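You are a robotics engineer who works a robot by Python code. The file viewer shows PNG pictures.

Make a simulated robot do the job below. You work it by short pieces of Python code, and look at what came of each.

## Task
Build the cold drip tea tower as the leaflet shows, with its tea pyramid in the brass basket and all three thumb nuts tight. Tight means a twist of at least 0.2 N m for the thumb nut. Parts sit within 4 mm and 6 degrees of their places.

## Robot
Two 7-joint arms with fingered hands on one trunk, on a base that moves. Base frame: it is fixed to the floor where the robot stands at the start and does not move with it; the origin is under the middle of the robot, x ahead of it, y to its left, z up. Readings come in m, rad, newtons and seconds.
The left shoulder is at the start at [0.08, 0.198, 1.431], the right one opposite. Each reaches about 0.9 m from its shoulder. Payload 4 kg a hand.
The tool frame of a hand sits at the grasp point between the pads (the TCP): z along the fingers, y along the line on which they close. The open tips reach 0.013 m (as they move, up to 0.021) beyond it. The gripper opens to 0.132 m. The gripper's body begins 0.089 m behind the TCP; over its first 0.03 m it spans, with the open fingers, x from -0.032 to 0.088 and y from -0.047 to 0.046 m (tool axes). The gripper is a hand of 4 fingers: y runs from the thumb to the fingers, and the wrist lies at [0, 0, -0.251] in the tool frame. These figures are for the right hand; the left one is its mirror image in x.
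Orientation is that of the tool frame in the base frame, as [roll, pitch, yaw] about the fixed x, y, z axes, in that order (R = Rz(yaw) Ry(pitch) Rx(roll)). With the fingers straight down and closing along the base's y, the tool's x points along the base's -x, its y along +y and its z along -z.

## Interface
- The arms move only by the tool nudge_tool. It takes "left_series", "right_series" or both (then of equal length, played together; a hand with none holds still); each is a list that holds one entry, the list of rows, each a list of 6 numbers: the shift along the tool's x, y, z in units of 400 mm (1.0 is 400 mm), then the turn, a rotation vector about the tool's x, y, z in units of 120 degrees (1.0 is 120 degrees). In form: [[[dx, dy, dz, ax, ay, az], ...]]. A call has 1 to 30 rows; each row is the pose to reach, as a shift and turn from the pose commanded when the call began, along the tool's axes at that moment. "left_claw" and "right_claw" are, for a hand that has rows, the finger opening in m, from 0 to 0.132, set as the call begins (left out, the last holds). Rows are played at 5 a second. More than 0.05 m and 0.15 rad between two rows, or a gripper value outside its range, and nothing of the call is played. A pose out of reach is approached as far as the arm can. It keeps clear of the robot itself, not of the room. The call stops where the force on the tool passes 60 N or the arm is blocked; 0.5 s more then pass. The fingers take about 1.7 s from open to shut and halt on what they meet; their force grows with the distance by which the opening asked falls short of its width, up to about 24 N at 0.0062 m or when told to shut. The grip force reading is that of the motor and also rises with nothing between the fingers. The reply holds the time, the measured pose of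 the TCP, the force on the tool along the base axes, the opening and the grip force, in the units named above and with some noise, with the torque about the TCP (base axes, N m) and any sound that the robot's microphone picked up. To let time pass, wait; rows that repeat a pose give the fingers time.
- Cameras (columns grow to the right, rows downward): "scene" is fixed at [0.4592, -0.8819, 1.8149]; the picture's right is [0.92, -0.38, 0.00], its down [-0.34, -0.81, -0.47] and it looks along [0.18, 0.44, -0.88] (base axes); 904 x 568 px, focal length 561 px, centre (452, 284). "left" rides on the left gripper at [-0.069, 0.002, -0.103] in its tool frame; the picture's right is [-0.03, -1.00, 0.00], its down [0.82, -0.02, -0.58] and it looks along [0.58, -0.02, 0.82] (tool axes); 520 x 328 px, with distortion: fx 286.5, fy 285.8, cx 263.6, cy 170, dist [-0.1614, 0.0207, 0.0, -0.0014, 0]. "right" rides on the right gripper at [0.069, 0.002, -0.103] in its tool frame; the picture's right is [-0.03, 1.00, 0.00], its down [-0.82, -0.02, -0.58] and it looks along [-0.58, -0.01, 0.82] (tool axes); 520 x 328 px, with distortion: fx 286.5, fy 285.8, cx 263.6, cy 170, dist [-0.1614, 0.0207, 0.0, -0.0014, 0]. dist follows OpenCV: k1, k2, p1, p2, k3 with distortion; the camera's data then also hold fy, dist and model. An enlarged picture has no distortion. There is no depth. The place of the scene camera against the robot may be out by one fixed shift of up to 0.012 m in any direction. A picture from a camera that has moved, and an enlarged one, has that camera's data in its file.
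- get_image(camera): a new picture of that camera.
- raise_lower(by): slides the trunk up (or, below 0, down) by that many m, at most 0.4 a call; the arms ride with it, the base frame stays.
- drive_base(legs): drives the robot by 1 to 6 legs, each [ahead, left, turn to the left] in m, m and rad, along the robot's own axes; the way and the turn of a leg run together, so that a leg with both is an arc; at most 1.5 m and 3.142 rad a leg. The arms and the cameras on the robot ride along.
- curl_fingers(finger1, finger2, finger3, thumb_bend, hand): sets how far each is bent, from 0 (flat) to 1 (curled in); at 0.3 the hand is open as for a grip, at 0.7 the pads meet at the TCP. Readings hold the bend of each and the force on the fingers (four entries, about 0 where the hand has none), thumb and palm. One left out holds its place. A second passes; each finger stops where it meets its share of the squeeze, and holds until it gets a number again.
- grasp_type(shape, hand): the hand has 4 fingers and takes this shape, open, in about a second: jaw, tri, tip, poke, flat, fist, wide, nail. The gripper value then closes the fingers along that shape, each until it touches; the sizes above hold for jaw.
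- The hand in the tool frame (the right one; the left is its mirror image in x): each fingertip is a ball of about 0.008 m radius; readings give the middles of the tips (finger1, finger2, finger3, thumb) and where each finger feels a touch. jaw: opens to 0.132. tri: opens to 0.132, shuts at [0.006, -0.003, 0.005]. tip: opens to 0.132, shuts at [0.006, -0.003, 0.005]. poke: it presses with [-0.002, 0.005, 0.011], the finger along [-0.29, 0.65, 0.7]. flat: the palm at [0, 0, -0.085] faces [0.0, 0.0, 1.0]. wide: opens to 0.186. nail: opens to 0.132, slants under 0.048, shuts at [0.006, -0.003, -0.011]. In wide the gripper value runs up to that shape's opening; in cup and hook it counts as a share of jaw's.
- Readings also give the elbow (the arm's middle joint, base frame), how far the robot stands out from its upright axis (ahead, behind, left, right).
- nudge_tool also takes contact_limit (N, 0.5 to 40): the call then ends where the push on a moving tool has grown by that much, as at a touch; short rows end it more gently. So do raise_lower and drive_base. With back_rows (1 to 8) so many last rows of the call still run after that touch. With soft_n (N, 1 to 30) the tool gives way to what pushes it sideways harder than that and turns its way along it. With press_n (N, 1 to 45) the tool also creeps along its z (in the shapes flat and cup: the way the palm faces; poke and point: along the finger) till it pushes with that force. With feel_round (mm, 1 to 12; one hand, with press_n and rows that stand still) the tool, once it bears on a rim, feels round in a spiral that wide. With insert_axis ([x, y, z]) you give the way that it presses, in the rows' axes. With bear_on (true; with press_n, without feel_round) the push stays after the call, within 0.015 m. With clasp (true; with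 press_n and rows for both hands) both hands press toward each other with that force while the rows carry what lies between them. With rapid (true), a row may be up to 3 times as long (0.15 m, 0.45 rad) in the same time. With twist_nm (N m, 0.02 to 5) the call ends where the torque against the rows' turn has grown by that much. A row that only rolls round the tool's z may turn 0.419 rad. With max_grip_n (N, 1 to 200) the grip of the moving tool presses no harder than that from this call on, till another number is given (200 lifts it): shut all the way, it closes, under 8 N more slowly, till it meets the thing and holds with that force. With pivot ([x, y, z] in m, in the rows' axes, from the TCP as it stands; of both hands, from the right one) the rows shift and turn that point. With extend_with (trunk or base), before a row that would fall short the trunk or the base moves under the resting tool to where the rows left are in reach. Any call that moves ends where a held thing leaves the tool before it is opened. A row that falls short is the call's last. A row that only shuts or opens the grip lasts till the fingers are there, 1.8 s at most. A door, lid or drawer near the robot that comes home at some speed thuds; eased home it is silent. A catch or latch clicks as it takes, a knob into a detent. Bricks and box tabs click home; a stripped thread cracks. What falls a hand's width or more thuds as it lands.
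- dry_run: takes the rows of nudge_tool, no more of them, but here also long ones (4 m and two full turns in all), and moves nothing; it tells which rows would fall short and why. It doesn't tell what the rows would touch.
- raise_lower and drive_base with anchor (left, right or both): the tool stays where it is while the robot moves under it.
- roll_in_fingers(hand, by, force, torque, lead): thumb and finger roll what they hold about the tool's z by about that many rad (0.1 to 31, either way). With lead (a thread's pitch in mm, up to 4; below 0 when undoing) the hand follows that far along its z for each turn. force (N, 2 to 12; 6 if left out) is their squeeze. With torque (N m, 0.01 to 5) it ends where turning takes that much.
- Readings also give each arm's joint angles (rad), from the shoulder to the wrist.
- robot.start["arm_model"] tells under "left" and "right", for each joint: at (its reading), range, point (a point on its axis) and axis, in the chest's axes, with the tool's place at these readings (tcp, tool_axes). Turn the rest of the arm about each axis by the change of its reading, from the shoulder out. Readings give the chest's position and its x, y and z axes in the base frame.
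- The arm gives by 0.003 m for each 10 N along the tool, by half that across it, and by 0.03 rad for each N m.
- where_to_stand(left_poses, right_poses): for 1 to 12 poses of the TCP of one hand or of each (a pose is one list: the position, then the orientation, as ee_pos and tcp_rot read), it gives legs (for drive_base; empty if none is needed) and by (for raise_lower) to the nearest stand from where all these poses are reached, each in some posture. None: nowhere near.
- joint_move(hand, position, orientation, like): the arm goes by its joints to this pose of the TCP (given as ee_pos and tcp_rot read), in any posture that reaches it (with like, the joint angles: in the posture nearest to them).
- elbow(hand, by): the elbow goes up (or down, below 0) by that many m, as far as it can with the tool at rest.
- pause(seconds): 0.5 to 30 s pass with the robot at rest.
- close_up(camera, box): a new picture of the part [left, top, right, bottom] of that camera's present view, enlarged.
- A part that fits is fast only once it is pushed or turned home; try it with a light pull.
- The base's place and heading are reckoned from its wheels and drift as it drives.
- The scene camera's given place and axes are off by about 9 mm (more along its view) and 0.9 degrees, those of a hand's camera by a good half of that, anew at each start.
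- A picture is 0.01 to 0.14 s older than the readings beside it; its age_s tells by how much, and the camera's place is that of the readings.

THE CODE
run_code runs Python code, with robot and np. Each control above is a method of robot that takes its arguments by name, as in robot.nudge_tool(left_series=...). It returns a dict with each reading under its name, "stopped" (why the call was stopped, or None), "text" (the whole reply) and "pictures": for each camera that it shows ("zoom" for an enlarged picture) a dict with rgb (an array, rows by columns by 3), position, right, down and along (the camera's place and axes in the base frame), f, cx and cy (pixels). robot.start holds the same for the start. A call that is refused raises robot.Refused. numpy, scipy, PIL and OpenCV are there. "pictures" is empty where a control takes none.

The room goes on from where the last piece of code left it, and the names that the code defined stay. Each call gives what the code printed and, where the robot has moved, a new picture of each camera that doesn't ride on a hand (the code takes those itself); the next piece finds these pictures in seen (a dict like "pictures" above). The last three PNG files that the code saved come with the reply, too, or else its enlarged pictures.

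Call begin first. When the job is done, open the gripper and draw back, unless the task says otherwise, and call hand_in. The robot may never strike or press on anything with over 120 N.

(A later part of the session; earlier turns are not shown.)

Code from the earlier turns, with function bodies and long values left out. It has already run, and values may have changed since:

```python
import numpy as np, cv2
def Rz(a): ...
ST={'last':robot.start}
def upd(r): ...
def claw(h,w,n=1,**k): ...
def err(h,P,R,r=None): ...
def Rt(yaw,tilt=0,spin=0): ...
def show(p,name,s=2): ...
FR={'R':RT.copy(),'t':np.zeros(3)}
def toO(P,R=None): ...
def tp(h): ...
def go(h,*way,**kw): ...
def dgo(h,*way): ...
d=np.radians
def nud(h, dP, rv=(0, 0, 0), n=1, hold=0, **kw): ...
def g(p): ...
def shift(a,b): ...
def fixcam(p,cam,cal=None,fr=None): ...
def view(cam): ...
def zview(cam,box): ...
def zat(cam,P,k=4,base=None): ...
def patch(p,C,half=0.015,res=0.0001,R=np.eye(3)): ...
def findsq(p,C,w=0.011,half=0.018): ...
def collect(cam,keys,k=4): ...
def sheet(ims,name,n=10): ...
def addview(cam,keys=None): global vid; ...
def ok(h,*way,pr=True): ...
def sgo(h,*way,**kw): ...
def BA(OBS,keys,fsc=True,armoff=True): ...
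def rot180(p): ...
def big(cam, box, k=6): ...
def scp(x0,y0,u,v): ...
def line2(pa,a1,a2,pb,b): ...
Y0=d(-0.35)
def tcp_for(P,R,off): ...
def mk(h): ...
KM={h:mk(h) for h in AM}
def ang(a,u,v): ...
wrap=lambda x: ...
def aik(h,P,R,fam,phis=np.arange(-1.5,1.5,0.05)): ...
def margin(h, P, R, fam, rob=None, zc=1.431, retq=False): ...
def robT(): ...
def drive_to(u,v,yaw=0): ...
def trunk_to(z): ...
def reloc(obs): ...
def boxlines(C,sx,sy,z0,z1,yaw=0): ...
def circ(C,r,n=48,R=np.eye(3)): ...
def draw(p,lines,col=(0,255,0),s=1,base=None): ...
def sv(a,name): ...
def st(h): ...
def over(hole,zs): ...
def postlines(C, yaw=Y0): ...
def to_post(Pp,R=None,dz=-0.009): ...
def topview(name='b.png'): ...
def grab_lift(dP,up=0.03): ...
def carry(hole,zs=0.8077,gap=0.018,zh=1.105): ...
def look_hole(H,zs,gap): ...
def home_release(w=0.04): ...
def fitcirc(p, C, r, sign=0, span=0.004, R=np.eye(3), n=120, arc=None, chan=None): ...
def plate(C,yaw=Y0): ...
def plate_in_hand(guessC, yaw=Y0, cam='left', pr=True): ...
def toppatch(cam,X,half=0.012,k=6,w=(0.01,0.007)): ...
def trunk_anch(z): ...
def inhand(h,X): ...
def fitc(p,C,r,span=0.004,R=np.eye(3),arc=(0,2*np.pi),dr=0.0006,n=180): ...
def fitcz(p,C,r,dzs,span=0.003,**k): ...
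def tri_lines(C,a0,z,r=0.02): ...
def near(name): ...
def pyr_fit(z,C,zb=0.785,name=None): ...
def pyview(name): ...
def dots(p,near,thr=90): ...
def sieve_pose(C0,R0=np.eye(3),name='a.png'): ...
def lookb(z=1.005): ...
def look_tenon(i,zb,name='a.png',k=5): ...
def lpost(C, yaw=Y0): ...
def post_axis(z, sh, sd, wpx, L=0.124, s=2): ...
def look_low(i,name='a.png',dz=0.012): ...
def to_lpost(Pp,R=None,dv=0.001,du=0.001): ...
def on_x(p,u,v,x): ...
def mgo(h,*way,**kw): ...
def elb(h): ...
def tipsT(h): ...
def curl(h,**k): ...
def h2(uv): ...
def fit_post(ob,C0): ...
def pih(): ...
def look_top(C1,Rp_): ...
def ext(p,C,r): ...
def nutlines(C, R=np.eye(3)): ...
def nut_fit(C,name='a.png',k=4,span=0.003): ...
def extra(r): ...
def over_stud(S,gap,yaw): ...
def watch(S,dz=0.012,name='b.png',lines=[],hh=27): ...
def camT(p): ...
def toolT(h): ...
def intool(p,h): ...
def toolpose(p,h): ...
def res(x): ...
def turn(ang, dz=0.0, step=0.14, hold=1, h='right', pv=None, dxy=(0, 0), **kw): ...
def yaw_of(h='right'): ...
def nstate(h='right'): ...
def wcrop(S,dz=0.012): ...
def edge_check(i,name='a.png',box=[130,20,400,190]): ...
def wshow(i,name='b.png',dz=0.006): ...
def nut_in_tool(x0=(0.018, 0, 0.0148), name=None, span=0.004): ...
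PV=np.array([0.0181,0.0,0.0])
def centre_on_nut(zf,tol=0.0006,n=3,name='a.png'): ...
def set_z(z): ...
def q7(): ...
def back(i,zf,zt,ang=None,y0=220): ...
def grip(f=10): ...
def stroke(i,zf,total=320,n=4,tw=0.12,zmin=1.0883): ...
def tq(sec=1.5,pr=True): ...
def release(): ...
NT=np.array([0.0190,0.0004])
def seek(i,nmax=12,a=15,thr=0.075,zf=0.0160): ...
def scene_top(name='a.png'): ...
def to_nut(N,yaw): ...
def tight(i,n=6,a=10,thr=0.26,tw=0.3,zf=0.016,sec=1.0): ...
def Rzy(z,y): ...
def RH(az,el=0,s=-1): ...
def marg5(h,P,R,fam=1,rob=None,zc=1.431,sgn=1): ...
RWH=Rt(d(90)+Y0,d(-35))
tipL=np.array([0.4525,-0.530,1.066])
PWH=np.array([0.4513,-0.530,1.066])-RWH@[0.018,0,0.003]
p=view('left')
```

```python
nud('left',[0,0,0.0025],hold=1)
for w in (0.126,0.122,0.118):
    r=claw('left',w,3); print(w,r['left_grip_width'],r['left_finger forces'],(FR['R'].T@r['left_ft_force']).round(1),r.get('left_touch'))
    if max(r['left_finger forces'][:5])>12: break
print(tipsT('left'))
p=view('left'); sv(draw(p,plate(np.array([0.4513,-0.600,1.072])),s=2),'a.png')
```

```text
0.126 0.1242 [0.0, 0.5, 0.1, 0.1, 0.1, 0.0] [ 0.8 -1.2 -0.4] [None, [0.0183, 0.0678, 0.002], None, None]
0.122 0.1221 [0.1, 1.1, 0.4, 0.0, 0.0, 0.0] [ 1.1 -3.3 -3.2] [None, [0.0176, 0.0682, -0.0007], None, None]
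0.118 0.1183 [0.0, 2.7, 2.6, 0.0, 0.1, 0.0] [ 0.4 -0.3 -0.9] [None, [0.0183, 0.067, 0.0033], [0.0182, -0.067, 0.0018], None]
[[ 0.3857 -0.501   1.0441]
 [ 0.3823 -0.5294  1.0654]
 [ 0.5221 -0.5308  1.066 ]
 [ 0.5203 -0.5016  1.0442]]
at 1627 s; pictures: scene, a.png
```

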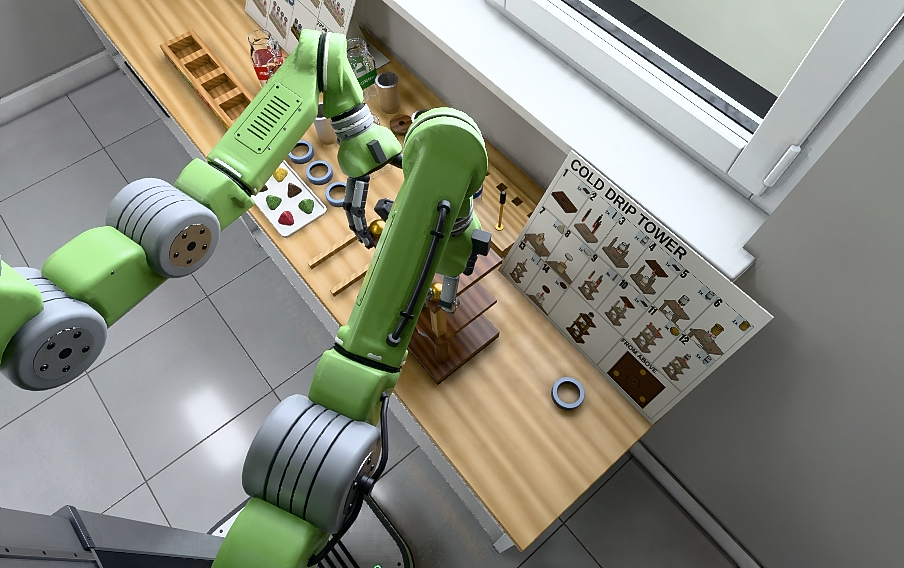

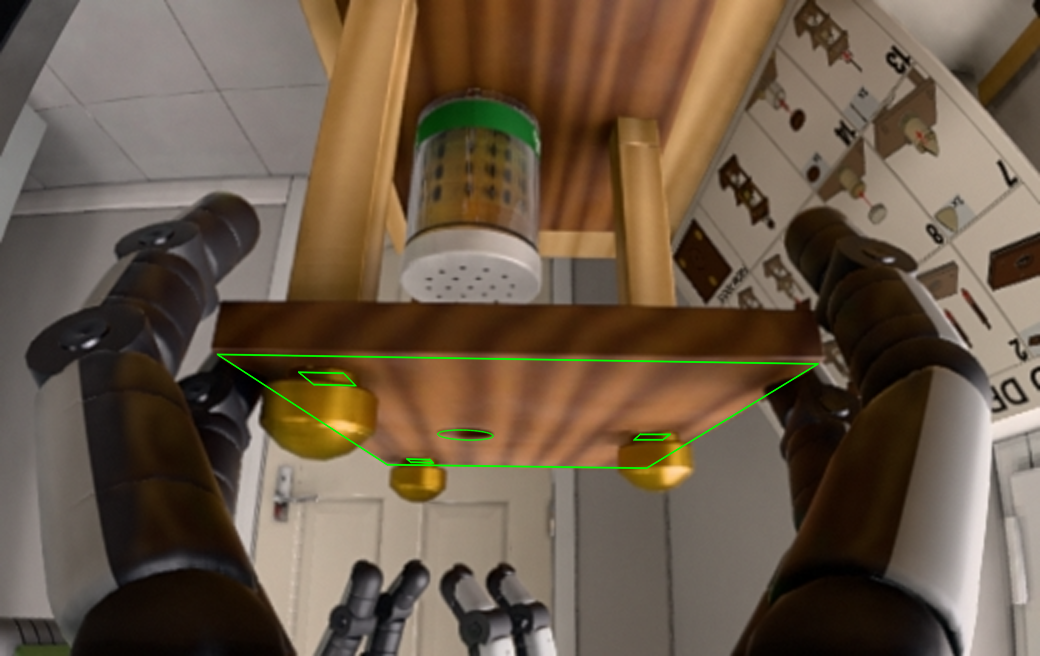

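```python
for w in (0.114,0.110,0.106,0.100):
    r=claw('left',w,3); print(w,r['left_grip_width'],r['left_finger forces'],(FR['R'].T@r['left_ft_force']).round(1),r.get('left_touch'))
    if max(r['left_finger forces'][:5])>12: break
r=upd(robot.pause(seconds=2)); print(r['left_finger forces'],(FR['R'].T@r['left_ft_force']).round(1))
print(tipsT('left'))
p=view('left'); sv(draw(p,plate(np.array([0.4513,-0.600,1.072])),s=2),'a.png')
```

```text
0.114 0.1161 [0.1, 4.9, 4.8, 0.0, 0.1, 0.2] [-1.2 -0.4 -0.9] [None, [0.0195, 0.0665, 0.0033], [0.0175, -0.0673, 0.0025], None]
0.11 0.1134 [0.0, 8.4, 8.5, 0.1, 0.1, 0.1] [ 0.1 -0.9 -1.4] [None, [0.0185, 0.0673, 0.0019], [0.019, -0.0675, 0.0017], None]
0.106 0.1109 [0.1, 13.9, 13.8, 0.0, 0.0, 0.1] [-1.2 -1.7 -2.3] [None, [0.0182, 0.0671, 0.0028], [0.0171, -0.0667, 0.0038], None]
[0.1, 23.4, 23.5, 0.1, 0.0, 0.0] [ 0.1 -0.6 -1.2]
[[ 0.3924 -0.4999  1.0441]
 [ 0.3845 -0.5295  1.0656]
 [ 0.521  -0.5308  1.0648]
 [ 0.5134 -0.5011  1.0438]]
at 1635 s; pictures: scene, a.png
```

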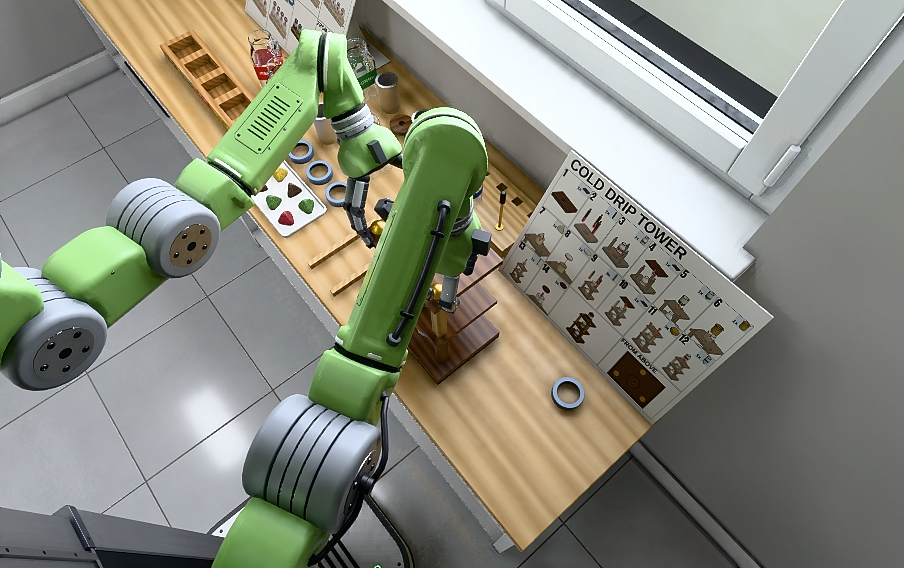

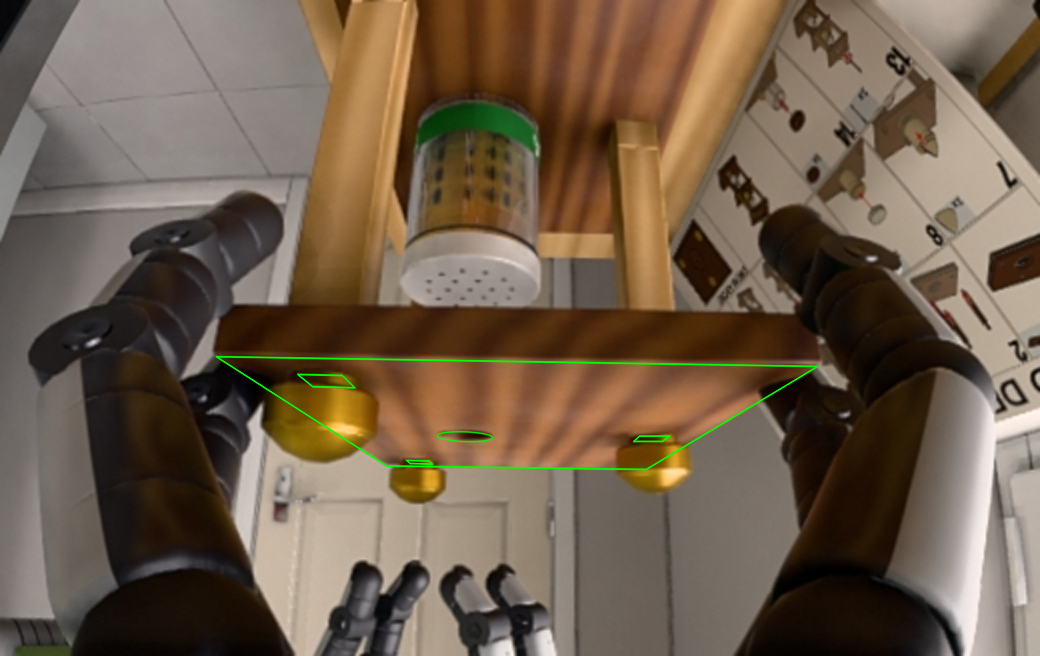

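```python
def lstate():
    r=ST['last']; print('   left F',(FR['R'].T@r['left_ft_force']).round(1),'T',(FR['R'].T@r['left_ft_torque']).round(2),'ff',r['left_finger forces'][:5],'P',tp('left')[0],'chest',r['chest position'][2])
NAX=[np.array([0.4055,-0.527]),np.array([0.4030,-0.6700]),np.array([0.500,-0.598])]
def onto(i,yaw,h='right'):
    R=Rt(d(yaw),0); A=np.r_[NAX[i],0]
    mgo('right',(A-R@PV+[0,0,1.110],R),step=0.01,contact_limit=3,claw=0.040)
    X,z=nut_in_tool((0.0188,0,tp('right')[0][2]-1.072),'c.png',span=0.005); e=X[:2]-NT
    assert np.abs(e).max()<0.005
    nud('right',R@[e[0],e[1],0]+[0,0,1.0885-tp('right')[0][2]],n=6,hold=2,contact_limit=3)
    set_z(1.0882); centre_on_nut(1.072,tol=0.0005); set_z(1.0882); nstate(); lstate()
turn(d(-(100-yaw_of())),step=0.12); lstate()
onto(1,100)
```

```text
left F [ 1.7  1.8 -1.5] T [ 0.04 -0.01  0.11] ff [0.0, 22.8, 23.5, 0.1, 0.1] P [ 0.4524 -0.5125  1.0585] chest 1.4147
right at [ 0.4025 -0.6525  1.1098] err mm [-2.7  0.3  0.2] deg [ 0.3  0.2 -0. ] F [ 0.8 -0.1 -1. ] w 0.0391
nut in tool [22.8  1.1 37.8] r 12.25 by size [22.3  1.1 39.1] score 0.84
nut in tool [19.2  0.5 16.8] r 12.33 by size [19.   0.5 17.2] score 0.81
axis [ 0.4049 -0.6738  1.0889] yaw 100.0 q7 -0.574 F [-0.  -0.4 -1.2] Tz nut -0.018 T [-0.02  0.01 -0.02] ff 0.0 0.0 
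   left F [0.6 1.  3.1] T [-0.07 -0.01  0.09] ff [0.0, 23.0, 23.8, 0.1, 0.1] P [ 0.4514 -0.5116  1.0598] chest 1.41
at 1645 s; pictures: scene, c.png, a.png
```

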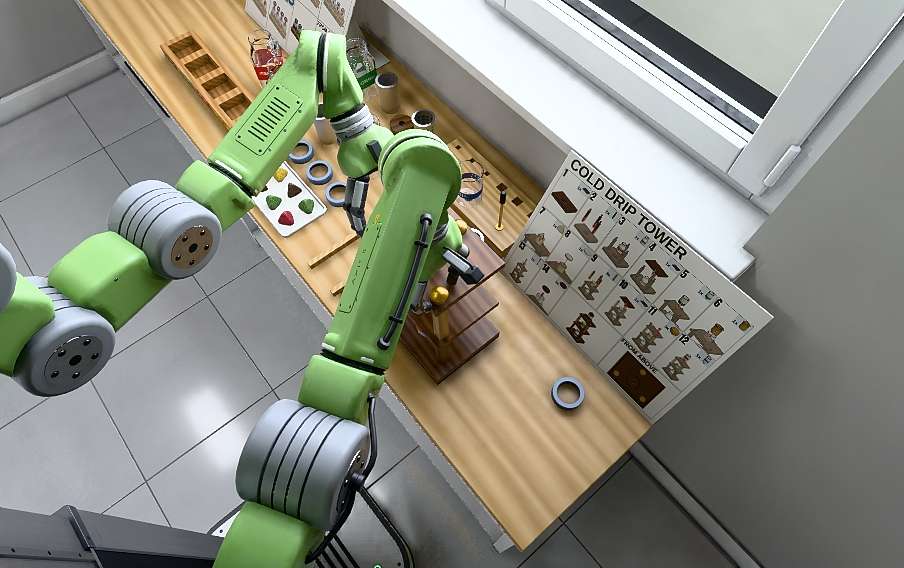

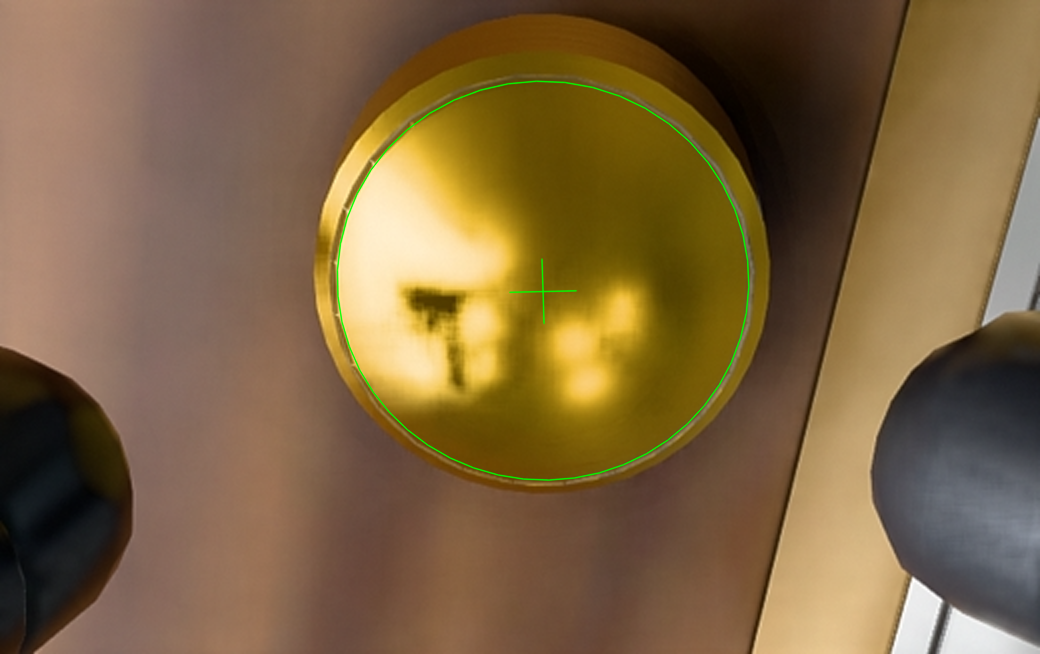

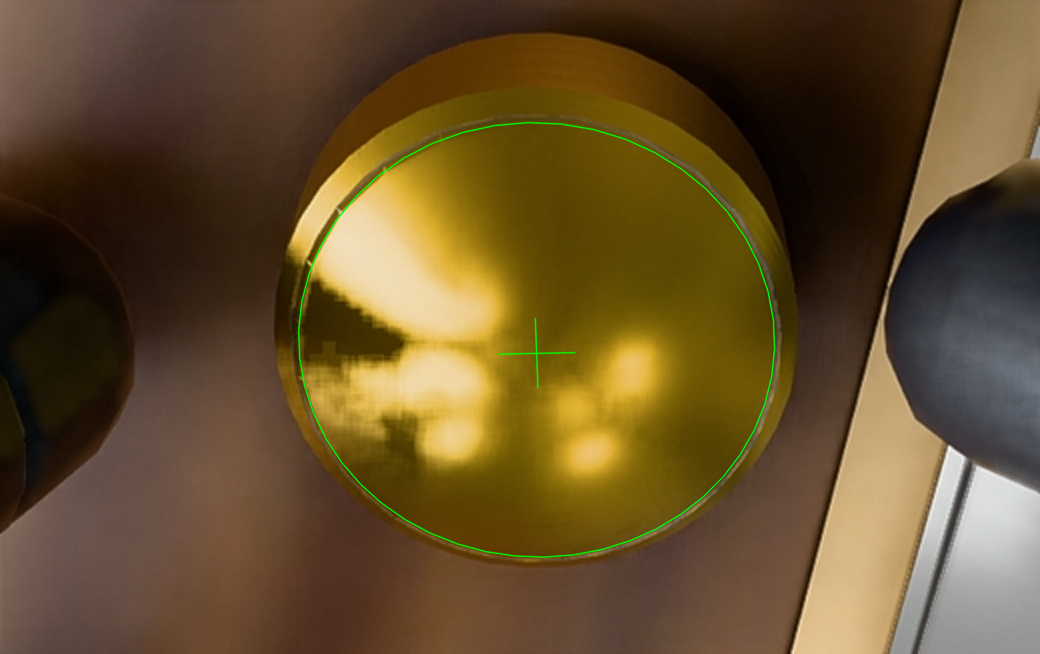

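```python
LOG={}
def final(i,f=22,n=12,a=8,thr=0.28,first=12):
    grip(10); X0,z=nut_in_tool((0.0188,0,0.016),span=0.003); ims=[z['rgb']]; T0=tq(0.8); Ts=[]
    r=claw('right',0.0,2,max_grip_n=f)
    for k in range(n):
        r=turn(d(first if k==0 else a),twist_nm=0.30,step=0.06,hold=1); Tn=nstate(); T=tq(0.5); Ts.append((round(Tn,3),round(T,3)))
        lstate()
        if (T+Tn)/2>thr or r['stopped']: print('reached'); ims.append(zview('right',[195,50,325,132])['rgb']); break
        X,z=nut_in_tool((0.0188,0,0.016),span=0.005); ims.append(z['rgb'])
        if abs(X[0]-X0[0])>0.0018 or ST['last']['right_finger forces'][0]<12 and k>0: print('drift'); break
        if (T+Tn)/2>0.22: a=5
    claw('right',0.026,1,max_grip_n=10); claw('right',0.032,1); claw('right',0.038,2)
    L=ims[-6:]
    while len(L)<6: L.append(L[-1]*0)
    sv(np.concatenate([np.concatenate(L[:3],1),np.concatenate(L[3:6],1)],0),'a.png')
    LOG.setdefault(i,[]).append(Ts); print(Ts); nstate(); lstate()
final(1)
p=view('left'); sv(draw(p,plate(np.array([0.4513,-0.600,1.072])),s=2),'b.png')
```

```text
axis [ 0.4048 -0.6738  1.0886] yaw 100.0 q7 -0.572 F [0.9 0.5 1.1] Tz nut -0.037 T [ 0.01  0.02 -0.02] ff 6.3 6.4 
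nut in tool [19.7  0.2 16. ] r 12.33 by size [19.5  0.2 16.4] score 0.76
yaw 99.8 axis [ 0.4049 -0.6737  1.0886] F [-0.38  0.12  0.3 ] T [ 0.034  0.042 -0.07 ] Tz nut -0.064 ff 8.4 8.4 
axis [ 0.404  -0.6734  1.0871] yaw 88.0 q7 -0.389 F [-0.9 -1.2 -0.1] Tz nut 0.105 T [ 0.05 -0.01  0.09] ff 18.5 18.7 
yaw 88.0 axis [ 0.4041 -0.6732  1.0871] F [-0.57 -1.5   0.4 ] T [ 0.051 -0.005  0.04 ] Tz nut 0.049 ff 18.7 18.8 
   left F [0.4 1.6 2.4] T [-0.04  0.    0.  ] ff [0.0, 23.3, 24.0, 0.1, 0.0] P [ 0.4514 -0.5114  1.0597] chest 1.41
nut in tool [19.9  0.5 16. ] r 12.33 by size [19.7  0.5 16.4] score 0.71
axis [ 0.4031 -0.6726  1.0883] yaw 80.5 q7 -0.272 F [ 0.4 -0.5  0.3] Tz nut 0.132 T [-0.05 -0.    0.14] ff 19.3 19.7 
yaw 80.5 axis [ 0.403  -0.6726  1.0882] F [ 0.45 -0.56  1.7 ] T [-0.016  0.016  0.16 ] Tz nut 0.15 ff 19.5 19.9 
   left F [1.4 1.7 3.3] T [-0.05  0.03 -0.02] ff [0.0, 23.3, 23.9, 0.0, 0.0] P [ 0.4513 -0.5116  1.0598] chest 1.41
nut in tool [19.8  0.3 16. ] r 12.33 by size [19.6  0.3 16.4] score 0.7
axis [ 0.404  -0.6721  1.0883] yaw 72.5 q7 -0.155 F [ 0.7 -1.2  0.7] Tz nut 0.162 T [-0.02  0.01  0.18] ff 20.4 20.4 
yaw 72.5 axis [ 0.4039 -0.6721  1.0883] F [-0.83  0.36  0.2 ] T [ 0.038 -0.012  0.2  ] Tz nut 0.216 ff 20.1 20.0 
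   left F [1.1 1.5 2.7] T [-0.05  0.06 -0.05] ff [0.1, 23.1, 24.0, 0.0, 0.1] P [ 0.4515 -0.5116  1.0598] chest 1.41
nut in tool [19.7  0.1 16. ] r 12.33 by size [19.5  0.1 16.4] score 0.72
axis [ 0.4033 -0.6729  1.0868] yaw 64.4 q7 -0.038 F [-1.4 -0.9 -0.2] Tz nut 0.276 T [ 0.01 -0.    0.26] ff 21.7 20.8 
yaw 64.4 axis [ 0.4032 -0.6729  1.0868] F [-0.85 -0.05  0.7 ] T [ 0.019 -0.006  0.21 ] Tz nut 0.224 ff 21.9 21.0 
   left F [1.7 2.  2. ] T [-0.01  0.03 -0.02] ff [0.2, 22.7, 24.2, 0.0, 0.1] P [ 0.4516 -0.5116  1.0598] chest 1.41
nut in tool [20.  0. 16.] r 12.5 by size [20.5  0.  15. ] score 0.71
axis [ 0.4038 -0.6724  1.0888] yaw 59.6 q7 0.035 F [0.3 2.1 0.5] Tz nut 0.224 T [ 0.02 -0.01  0.21] ff 21.5 21.0 
yaw 59.6 axis [ 0.4038 -0.6724  1.0887] F [ 0.    1.68 -0.3 ] T [ 0.048 -0.015  0.22 ] Tz nut 0.235 ff 21.3 21.1 
   left F [0.7 0.1 1.7] T [-0.03 -0.01 -0.09] ff [0.0, 23.3, 24.0, 0.1, 0.0] P [ 0.4514 -0.5119  1.0598] chest 1.41
nut in tool [20.5  0.  16. ] r 12.33 by size [20.3 -0.  16.4] score 0.72
axis [ 0.4027 -0.6728  1.088 ] yaw 54.7 q7 0.103 F [0.4 1.1 0.8] Tz nut 0.227 T [ 0.03 -0.02  0.22] ff 21.7 21.5 
yaw 54.7 axis [ 0.4027 -0.6728  1.088 ] F [-0.23  0.28 -0.4 ] T [ 0.007 -0.013  0.23 ] Tz nut 0.236 ff 21.7 21.5 
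   left F [0.4 0.1 3.4] T [-0.07  0.   -0.12] ff [0.0, 23.1, 24.1, 0.0, 0.0] P [ 0.4514 -0.5119  1.0598] chest 1.41
nut in tool [20.4  0.  16. ] r 12.33 by size [20.2 -0.  16.4] score 0.72
axis [ 0.4048 -0.6734  1.087 ] yaw 49.6 q7 0.176 F [-0.9 -0.1 -0.7] Tz nut 0.281 T [ 0.03 -0.01  0.27] ff 22.3 21.4 
yaw 49.6 axis [ 0.4047 -0.6735  1.087 ] F [-0.9  -0.87  0.  ] T [-0.026  0.019  0.26 ] Tz nut 0.262 ff 22.3 21.3 
   left F [1.1 0.3 1.7] T [-0.06  0.03 -0.05] ff [0.0, 22.9, 24.2, 0.1, 0.0] P [ 0.4515 -0.5119  1.0598] chest 1.41
nut in tool [20.4  0.  16. ] r 12.33 by size [20.2 -0.  16.4] score 0.71
axis [ 0.404  -0.6719  1.0884] yaw 44.9 q7 0.243 F [-0.6 -1.1  0.3] Tz nut 0.243 T [ 0.03 -0.04  0.25] ff 22.1 21.9 
yaw 44.9 axis [ 0.4038 -0.6722  1.0884] F [-0.66 -0.11  0.1 ] T [0.003 0.01  0.28 ] Tz nut 0.287 ff 22.1 21.8 
   left F [0.9 1.9 1.6] T [-0.07  0.03 -0.08] ff [0.1, 22.9, 24.1, 0.0, 0.0] P [ 0.4515 -0.5116  1.0597] chest 1.41
nut in tool [20.5  0.  16. ] r 12.33 by size [20.3 -0.  16.4] score 0.72
axis [ 0.4033 -0.675   1.0881] yaw 39.5 q7 0.319 F [-0.8  0.6 -1. ] Tz nut 0.277 T [ 0.02 -0.01  0.26] ff 22.7 21.9 
yaw 39.5 axis [ 0.4033 -0.675   1.0881] F [-0.68  1.16  0.3 ] T [-0.038 -0.02   0.29 ] Tz nut 0.314 ff 22.7 22.0 
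   left F [0.6 0.9 2.9] T [-0.04  0.02 -0.08] ff [0.1, 23.0, 24.2, 0.0, 0.0] P [ 0.4515 -0.5119  1.0598] chest 1.41
reached
[(np.float64(0.105), np.float64(0.049)), (np.float64(0.132), np.float64(0.15)), (np.float64(0.162), np.float64(0.216)), (np.float64(0.276), np.float64(0.224)), (np.float64(0.224), np.float64(0.235)), (np.float64(0.227), np.float64(0.236)), (np.float64(0.281), np.float64(0.262)), (np.float64(0.243), np.float64(0.287)), (np.float64(0.277), np.float64(0.314))]
axis [ 0.4032 -0.6751  1.0884] yaw 39.1 q7 0.326 F [-0.3  0.1 -0.2] Tz nut 0.005 T [-0.    0.03  0.  ] ff 0.1 0.0 
   left F [0.7 0.6 2.6] T [-0.04  0.02  0.07] ff [0.0, 23.2, 23.9, 0.0, 0.0] P [ 0.4514 -0.5116  1.0597] chest 1.41
at 1667 s; pictures: scene, a.png, b.png
```

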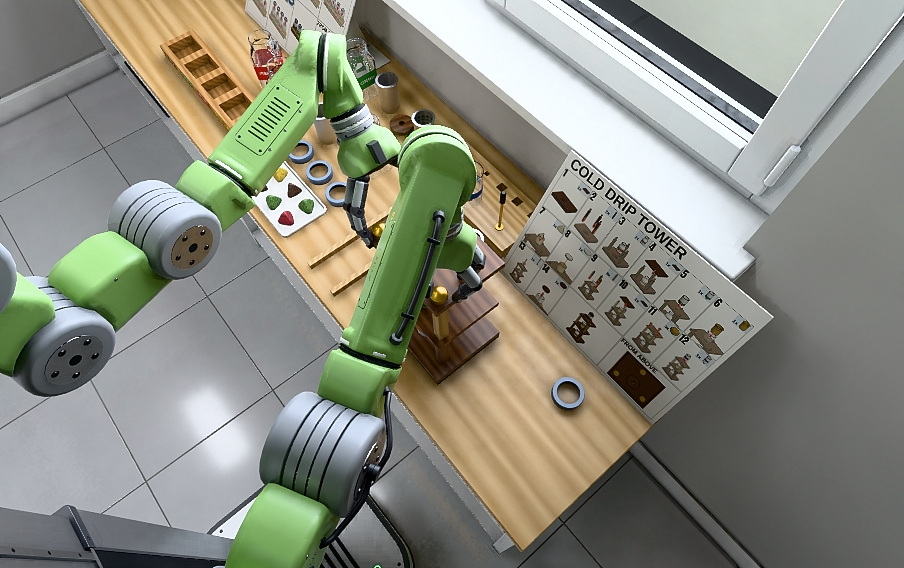

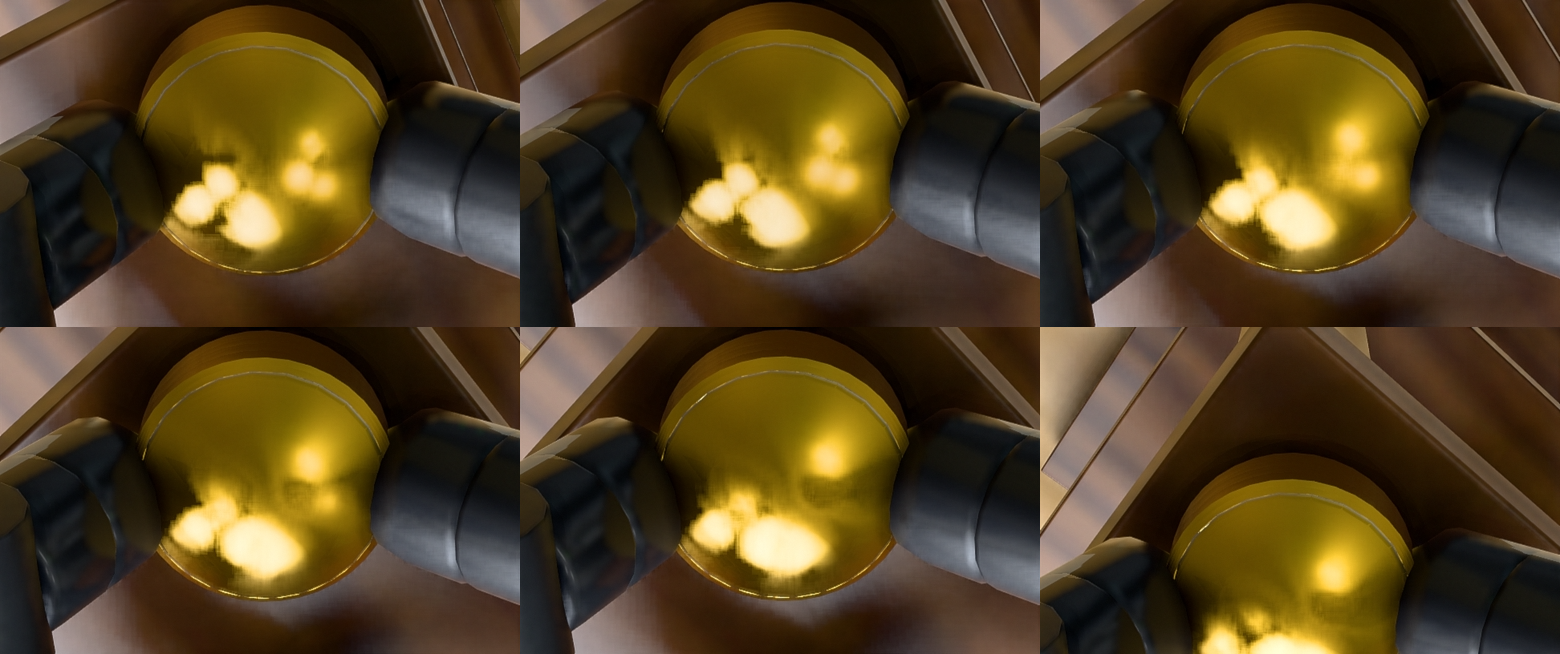

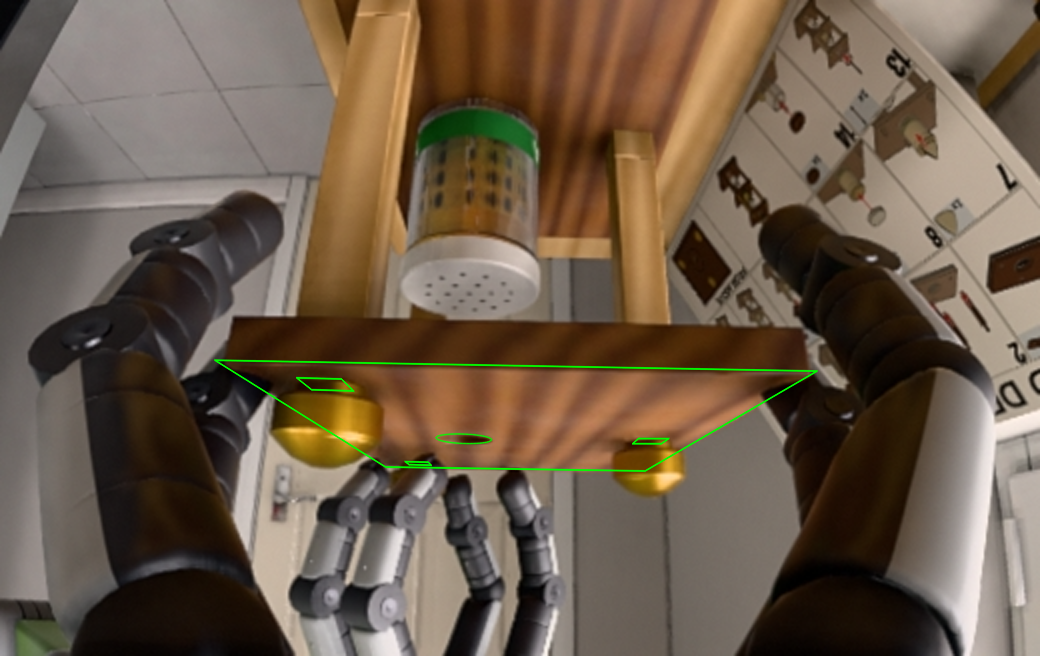

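```python
print(ST['last'].get('left_touch'), tipsT('left'))
nud('right',[0,0,0.003],hold=1); nud('right',[0,0,0.035],n=4,contact_limit=5); lstate()
for w in (0.114,0.120,0.126,0.132,0.138):
    r=claw('left',w,2); print(w,r['left_grip_width'],r['left_finger forces'],(FR['R'].T@r['left_ft_force']).round(1))
p=view('left'); sv(draw(p,plate(np.array([0.4513,-0.600,1.072])),s=2),'b.png')
```

```text
[None, [0.018, 0.0672, 0.0026], [0.018, -0.0666, 0.0019], None] [[ 0.391  -0.4986  1.0454]
 [ 0.3831 -0.5278  1.0671]
 [ 0.5205 -0.5282  1.0673]
 [ 0.512  -0.4994  1.045 ]]
   left F [1.3 1.2 3. ] T [-0.05  0.01  0.08] ff [0.1, 23.2, 23.9, 0.0, 0.1] P [ 0.4514 -0.5114  1.0597] chest 1.4146
0.114 0.116 [0.0, 22.0, 22.0, 0.0, 0.0, 0.0] [0.3 1.4 3.7]
0.12 0.1199 [0.1, 19.8, 20.1, 0.1, 0.1, 0.0] [-0.7  0.7  1.7]
0.126 0.1265 [0.1, 16.3, 16.7, 0.2, 0.1, 0.1] [0.3 2.  4.2]
0.132 0.1316 [0.1, 10.9, 11.3, 0.0, 0.1, 0.0] [1.7 1.3 2.7]
0.138 0.1359 [0.0, 0.0, 0.0, 0.0, 0.1, 0.1] [ 0.8  0.4 -0.2]
at 1677 s; pictures: scene, b.png
```

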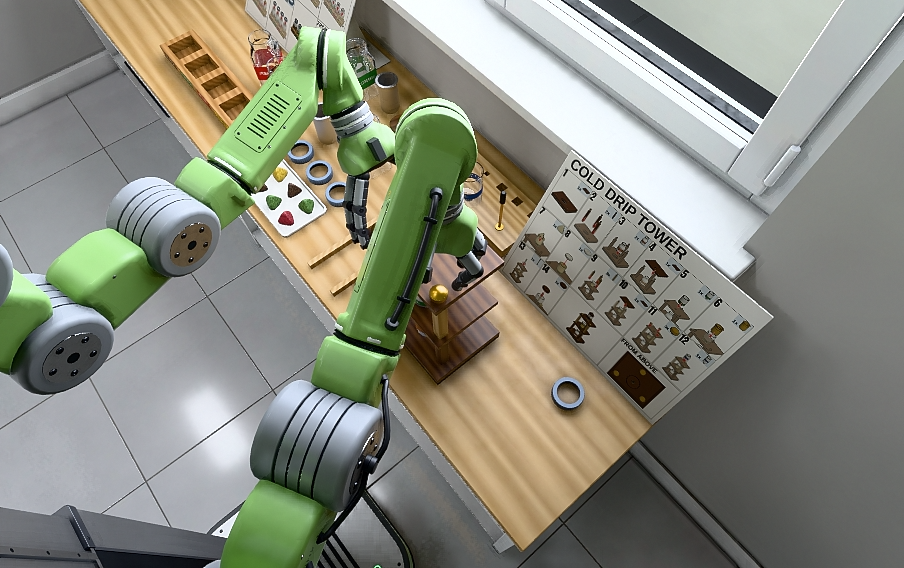

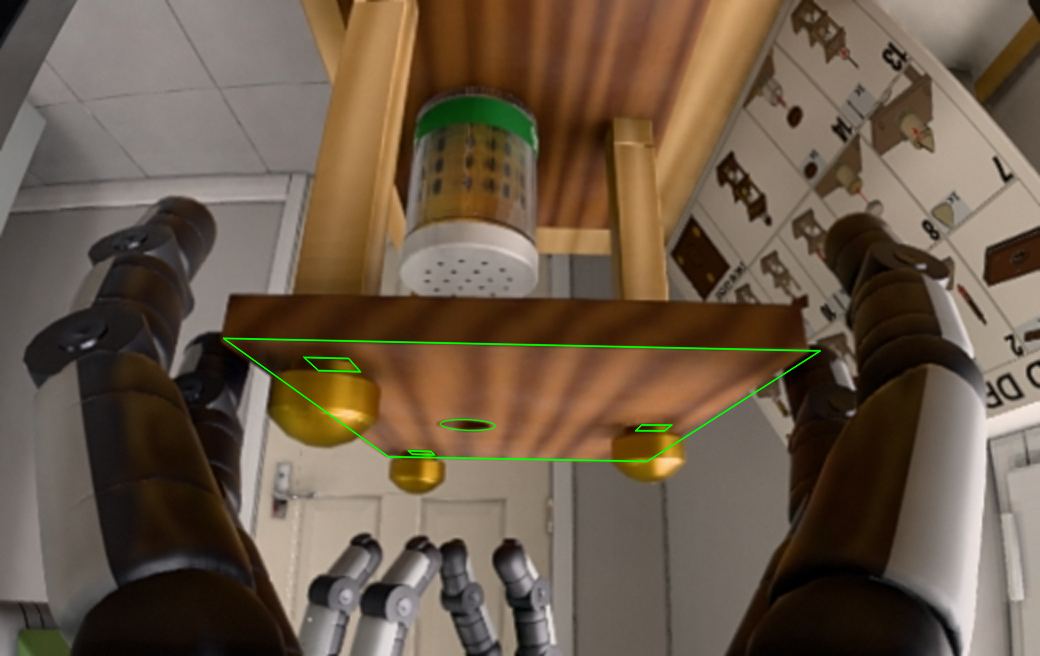

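```python
turn(d(-(120-yaw_of())),step=0.12)
R=Rt(d(120),0)
mgo('right',(np.r_[NAX[2],1.128]-R@PV,R),step=0.02,contact_limit=4)
PWH=np.array([0.4503,-0.5335,1.0675])-RWH@[0.018,0,0.003]
mgo('left',(PWH,RWH),step=0.003,contact_limit=3)
for w in (0.126,0.120,0.114,0.108):
    r=claw('left',w,2,max_grip_n=14); print(w,r['left_grip_width'],r['left_finger forces'],(FR['R'].T@r['left_ft_force']).round(1))
r=upd(robot.pause(seconds=2)); lstate()
p=view('left'); sv(draw(p,plate(np.array([0.4513,-0.600,1.072])),s=2),'b.png')
NAX[2]=np.array([0.499,-0.600])
onto(2,120)
```

```text
right at [ 0.4905 -0.5841  1.1269] err mm [0.5 1.7 1.1] deg [ 0.1 -0.  -0. ] F [-0.5 -0.4  0.2] w 0.0374
left at [ 0.45   -0.5154  1.058 ] err mm [ 0.4 -1.6  1.6] deg [-0.2 -0.   0.1] F [-0.2  0.2 -0.2] w 0.1373
0.126 0.1232 [0.0, 0.1, 0.1, 0.0, 0.0, 0.0] [-0.7  0.2  0.5]
0.12 0.1172 [0.0, 2.0, 2.4, 0.1, 0.0, 0.0] [ 0.3 -1.3 -1.7]
0.114 0.1131 [0.0, 4.3, 4.9, 0.1, 0.0, 0.2] [ 0.7 -0.4 -1.3]
0.108 0.1092 [0.0, 7.2, 7.6, 0.1, 0.1, 0.1] [-0.2 -1.4 -3. ]
   left F [ 0.3 -0.3 -1.2] T [ 0.01  0.04 -0.01] ff [0.0, 19.8, 20.4, 0.0, 0.1] P [ 0.4494 -0.5174  1.0572] chest 1.4082
right at [ 0.4906 -0.586   1.1108] err mm [-0.6  1.7 -0.8] deg [ 0.  -0.1  0.1] F [ 0.3 -0.6  0.1] w 0.0391
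nut in tool [14.5 -2.9 38.8] r 12.33 by size [14.3 -2.9 39.3] score 0.82
nut in tool [20.3 -0.1 16.4] r 12.33 by size [20.1 -0.1 16.8] score 0.86
nut in tool [19.6  0.5 15.6] r 12.67 by size [20.7  0.6 13.3] score 0.89
nut in tool [19.2  0.8 15.6] r 12.67 by size [20.4  0.9 13.3] score 0.93
axis [ 0.5011 -0.5963  1.0883] yaw 120.0 q7 -0.764 F [ 1.1 -0.6  0.3] Tz nut -0.031 T [-0.04 -0.02 -0.02] ff 0.1 0.0 
   left F [ 0.7 -1.3 -1.3] T [0.02 0.04 0.05] ff [0.1, 23.5, 24.1, 0.1, 0.0] P [ 0.4494 -0.5174  1.0572] chest 1.4081
at 1702 s; pictures: scene, b.png, c.png, a.png
```

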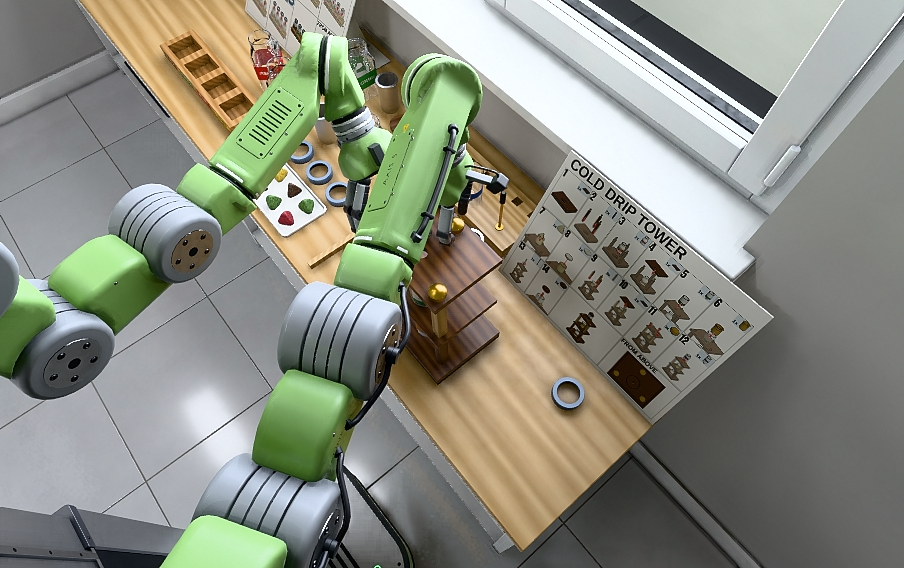

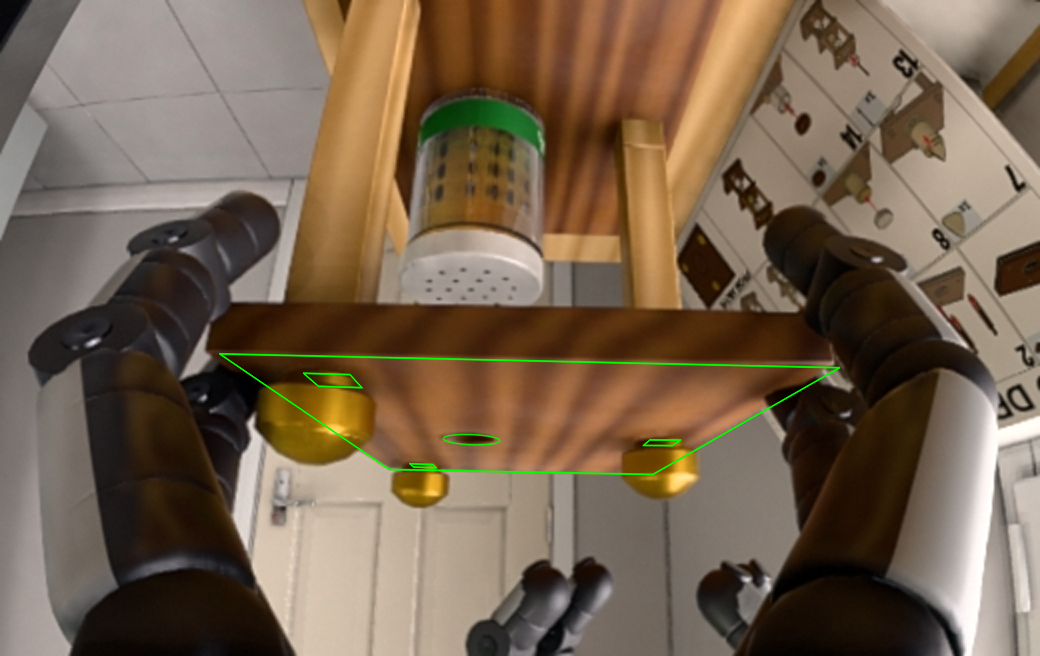

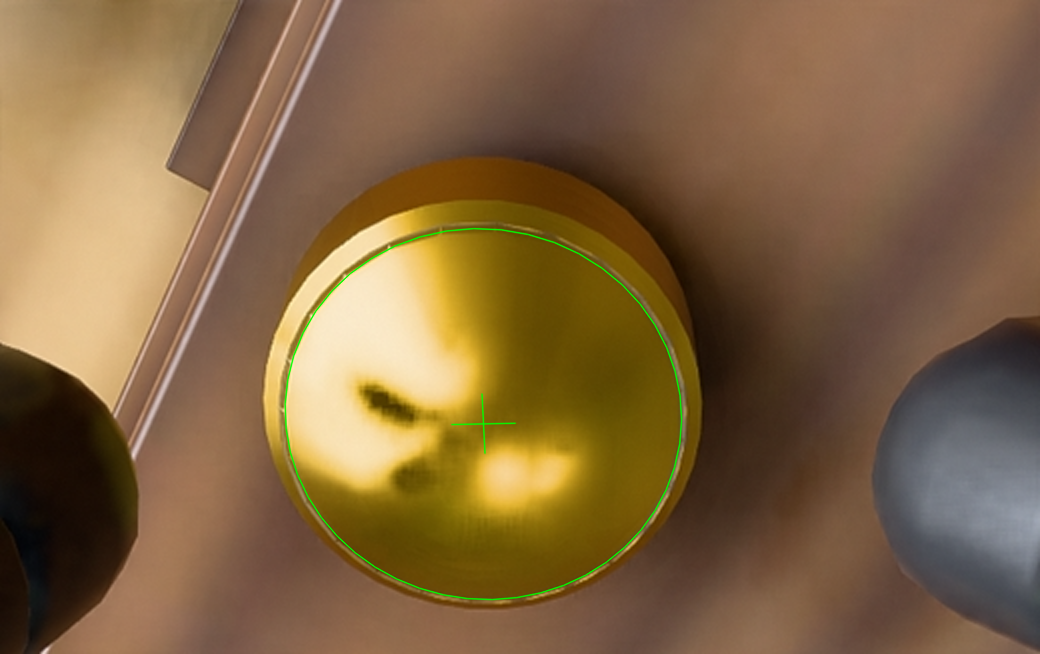

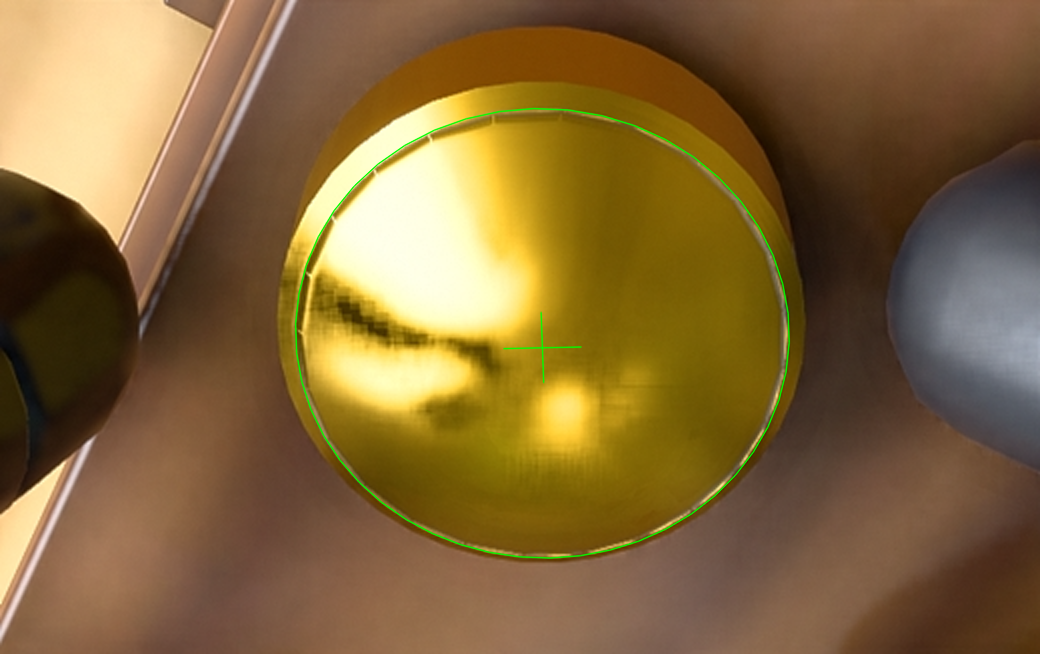

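```python
final(2,n=14,a=9,first=14)
p=view('left'); sv(draw(p,plate(np.array([0.4513,-0.600,1.072])),s=2),'b.png')
```

```text
axis [ 0.5011 -0.5963  1.0882] yaw 120.0 q7 -0.764 F [ 0.1  0.3 -0.5] Tz nut 0.016 T [-0.06 -0.05  0.02] ff 6.6 5.9 
nut in tool [18.5 -0.3 16. ] r 12.25 by size [18.  -0.3 17.1] score 0.8
yaw 120.0 axis [ 0.5011 -0.5963  1.0882] F [-1.08 -1.76 -0.3 ] T [0.044 0.007 0.   ] Tz nut 0.033 ff 8.0 7.4 
axis [ 0.5017 -0.5978  1.0875] yaw 106.2 q7 -0.534 F [ 0.6 -4.7  1.2] Tz nut 0.043 T [-0.   -0.01  0.03] ff 19.6 16.4 
yaw 106.1 axis [ 0.5016 -0.5978  1.0874] F [ 0.87 -6.25 -0.1 ] T [-0.004  0.022  0.06 ] Tz nut 0.076 ff 19.7 16.6 
   left F [-0.   5.9 -1.4] T [-0.01  0.01  0.11] ff [0.0, 22.8, 22.2, 0.2, 0.0] P [ 0.4499 -0.5148  1.0587] chest 1.4081
nut in tool [13.7 -0.9 16. ] r 12.33 by size [13.5 -0.9 16.4] score 0.56
drift
[(np.float64(0.043), np.float64(0.076))]
axis [ 0.5017 -0.5957  1.0897] yaw 106.1 q7 -0.529 F [-0.9  0.6  0.6] Tz nut 0.022 T [0.01 0.01 0.01] ff 0.1 0.1 
   left F [ 0.3 -0.5 -1.4] T [-0.01  0.03  0.01] ff [0.1, 22.8, 23.3, 0.0, 0.0] P [ 0.4508 -0.5169  1.0589] chest 1.4081
at 1712 s; pictures: scene, a.png, b.png
```

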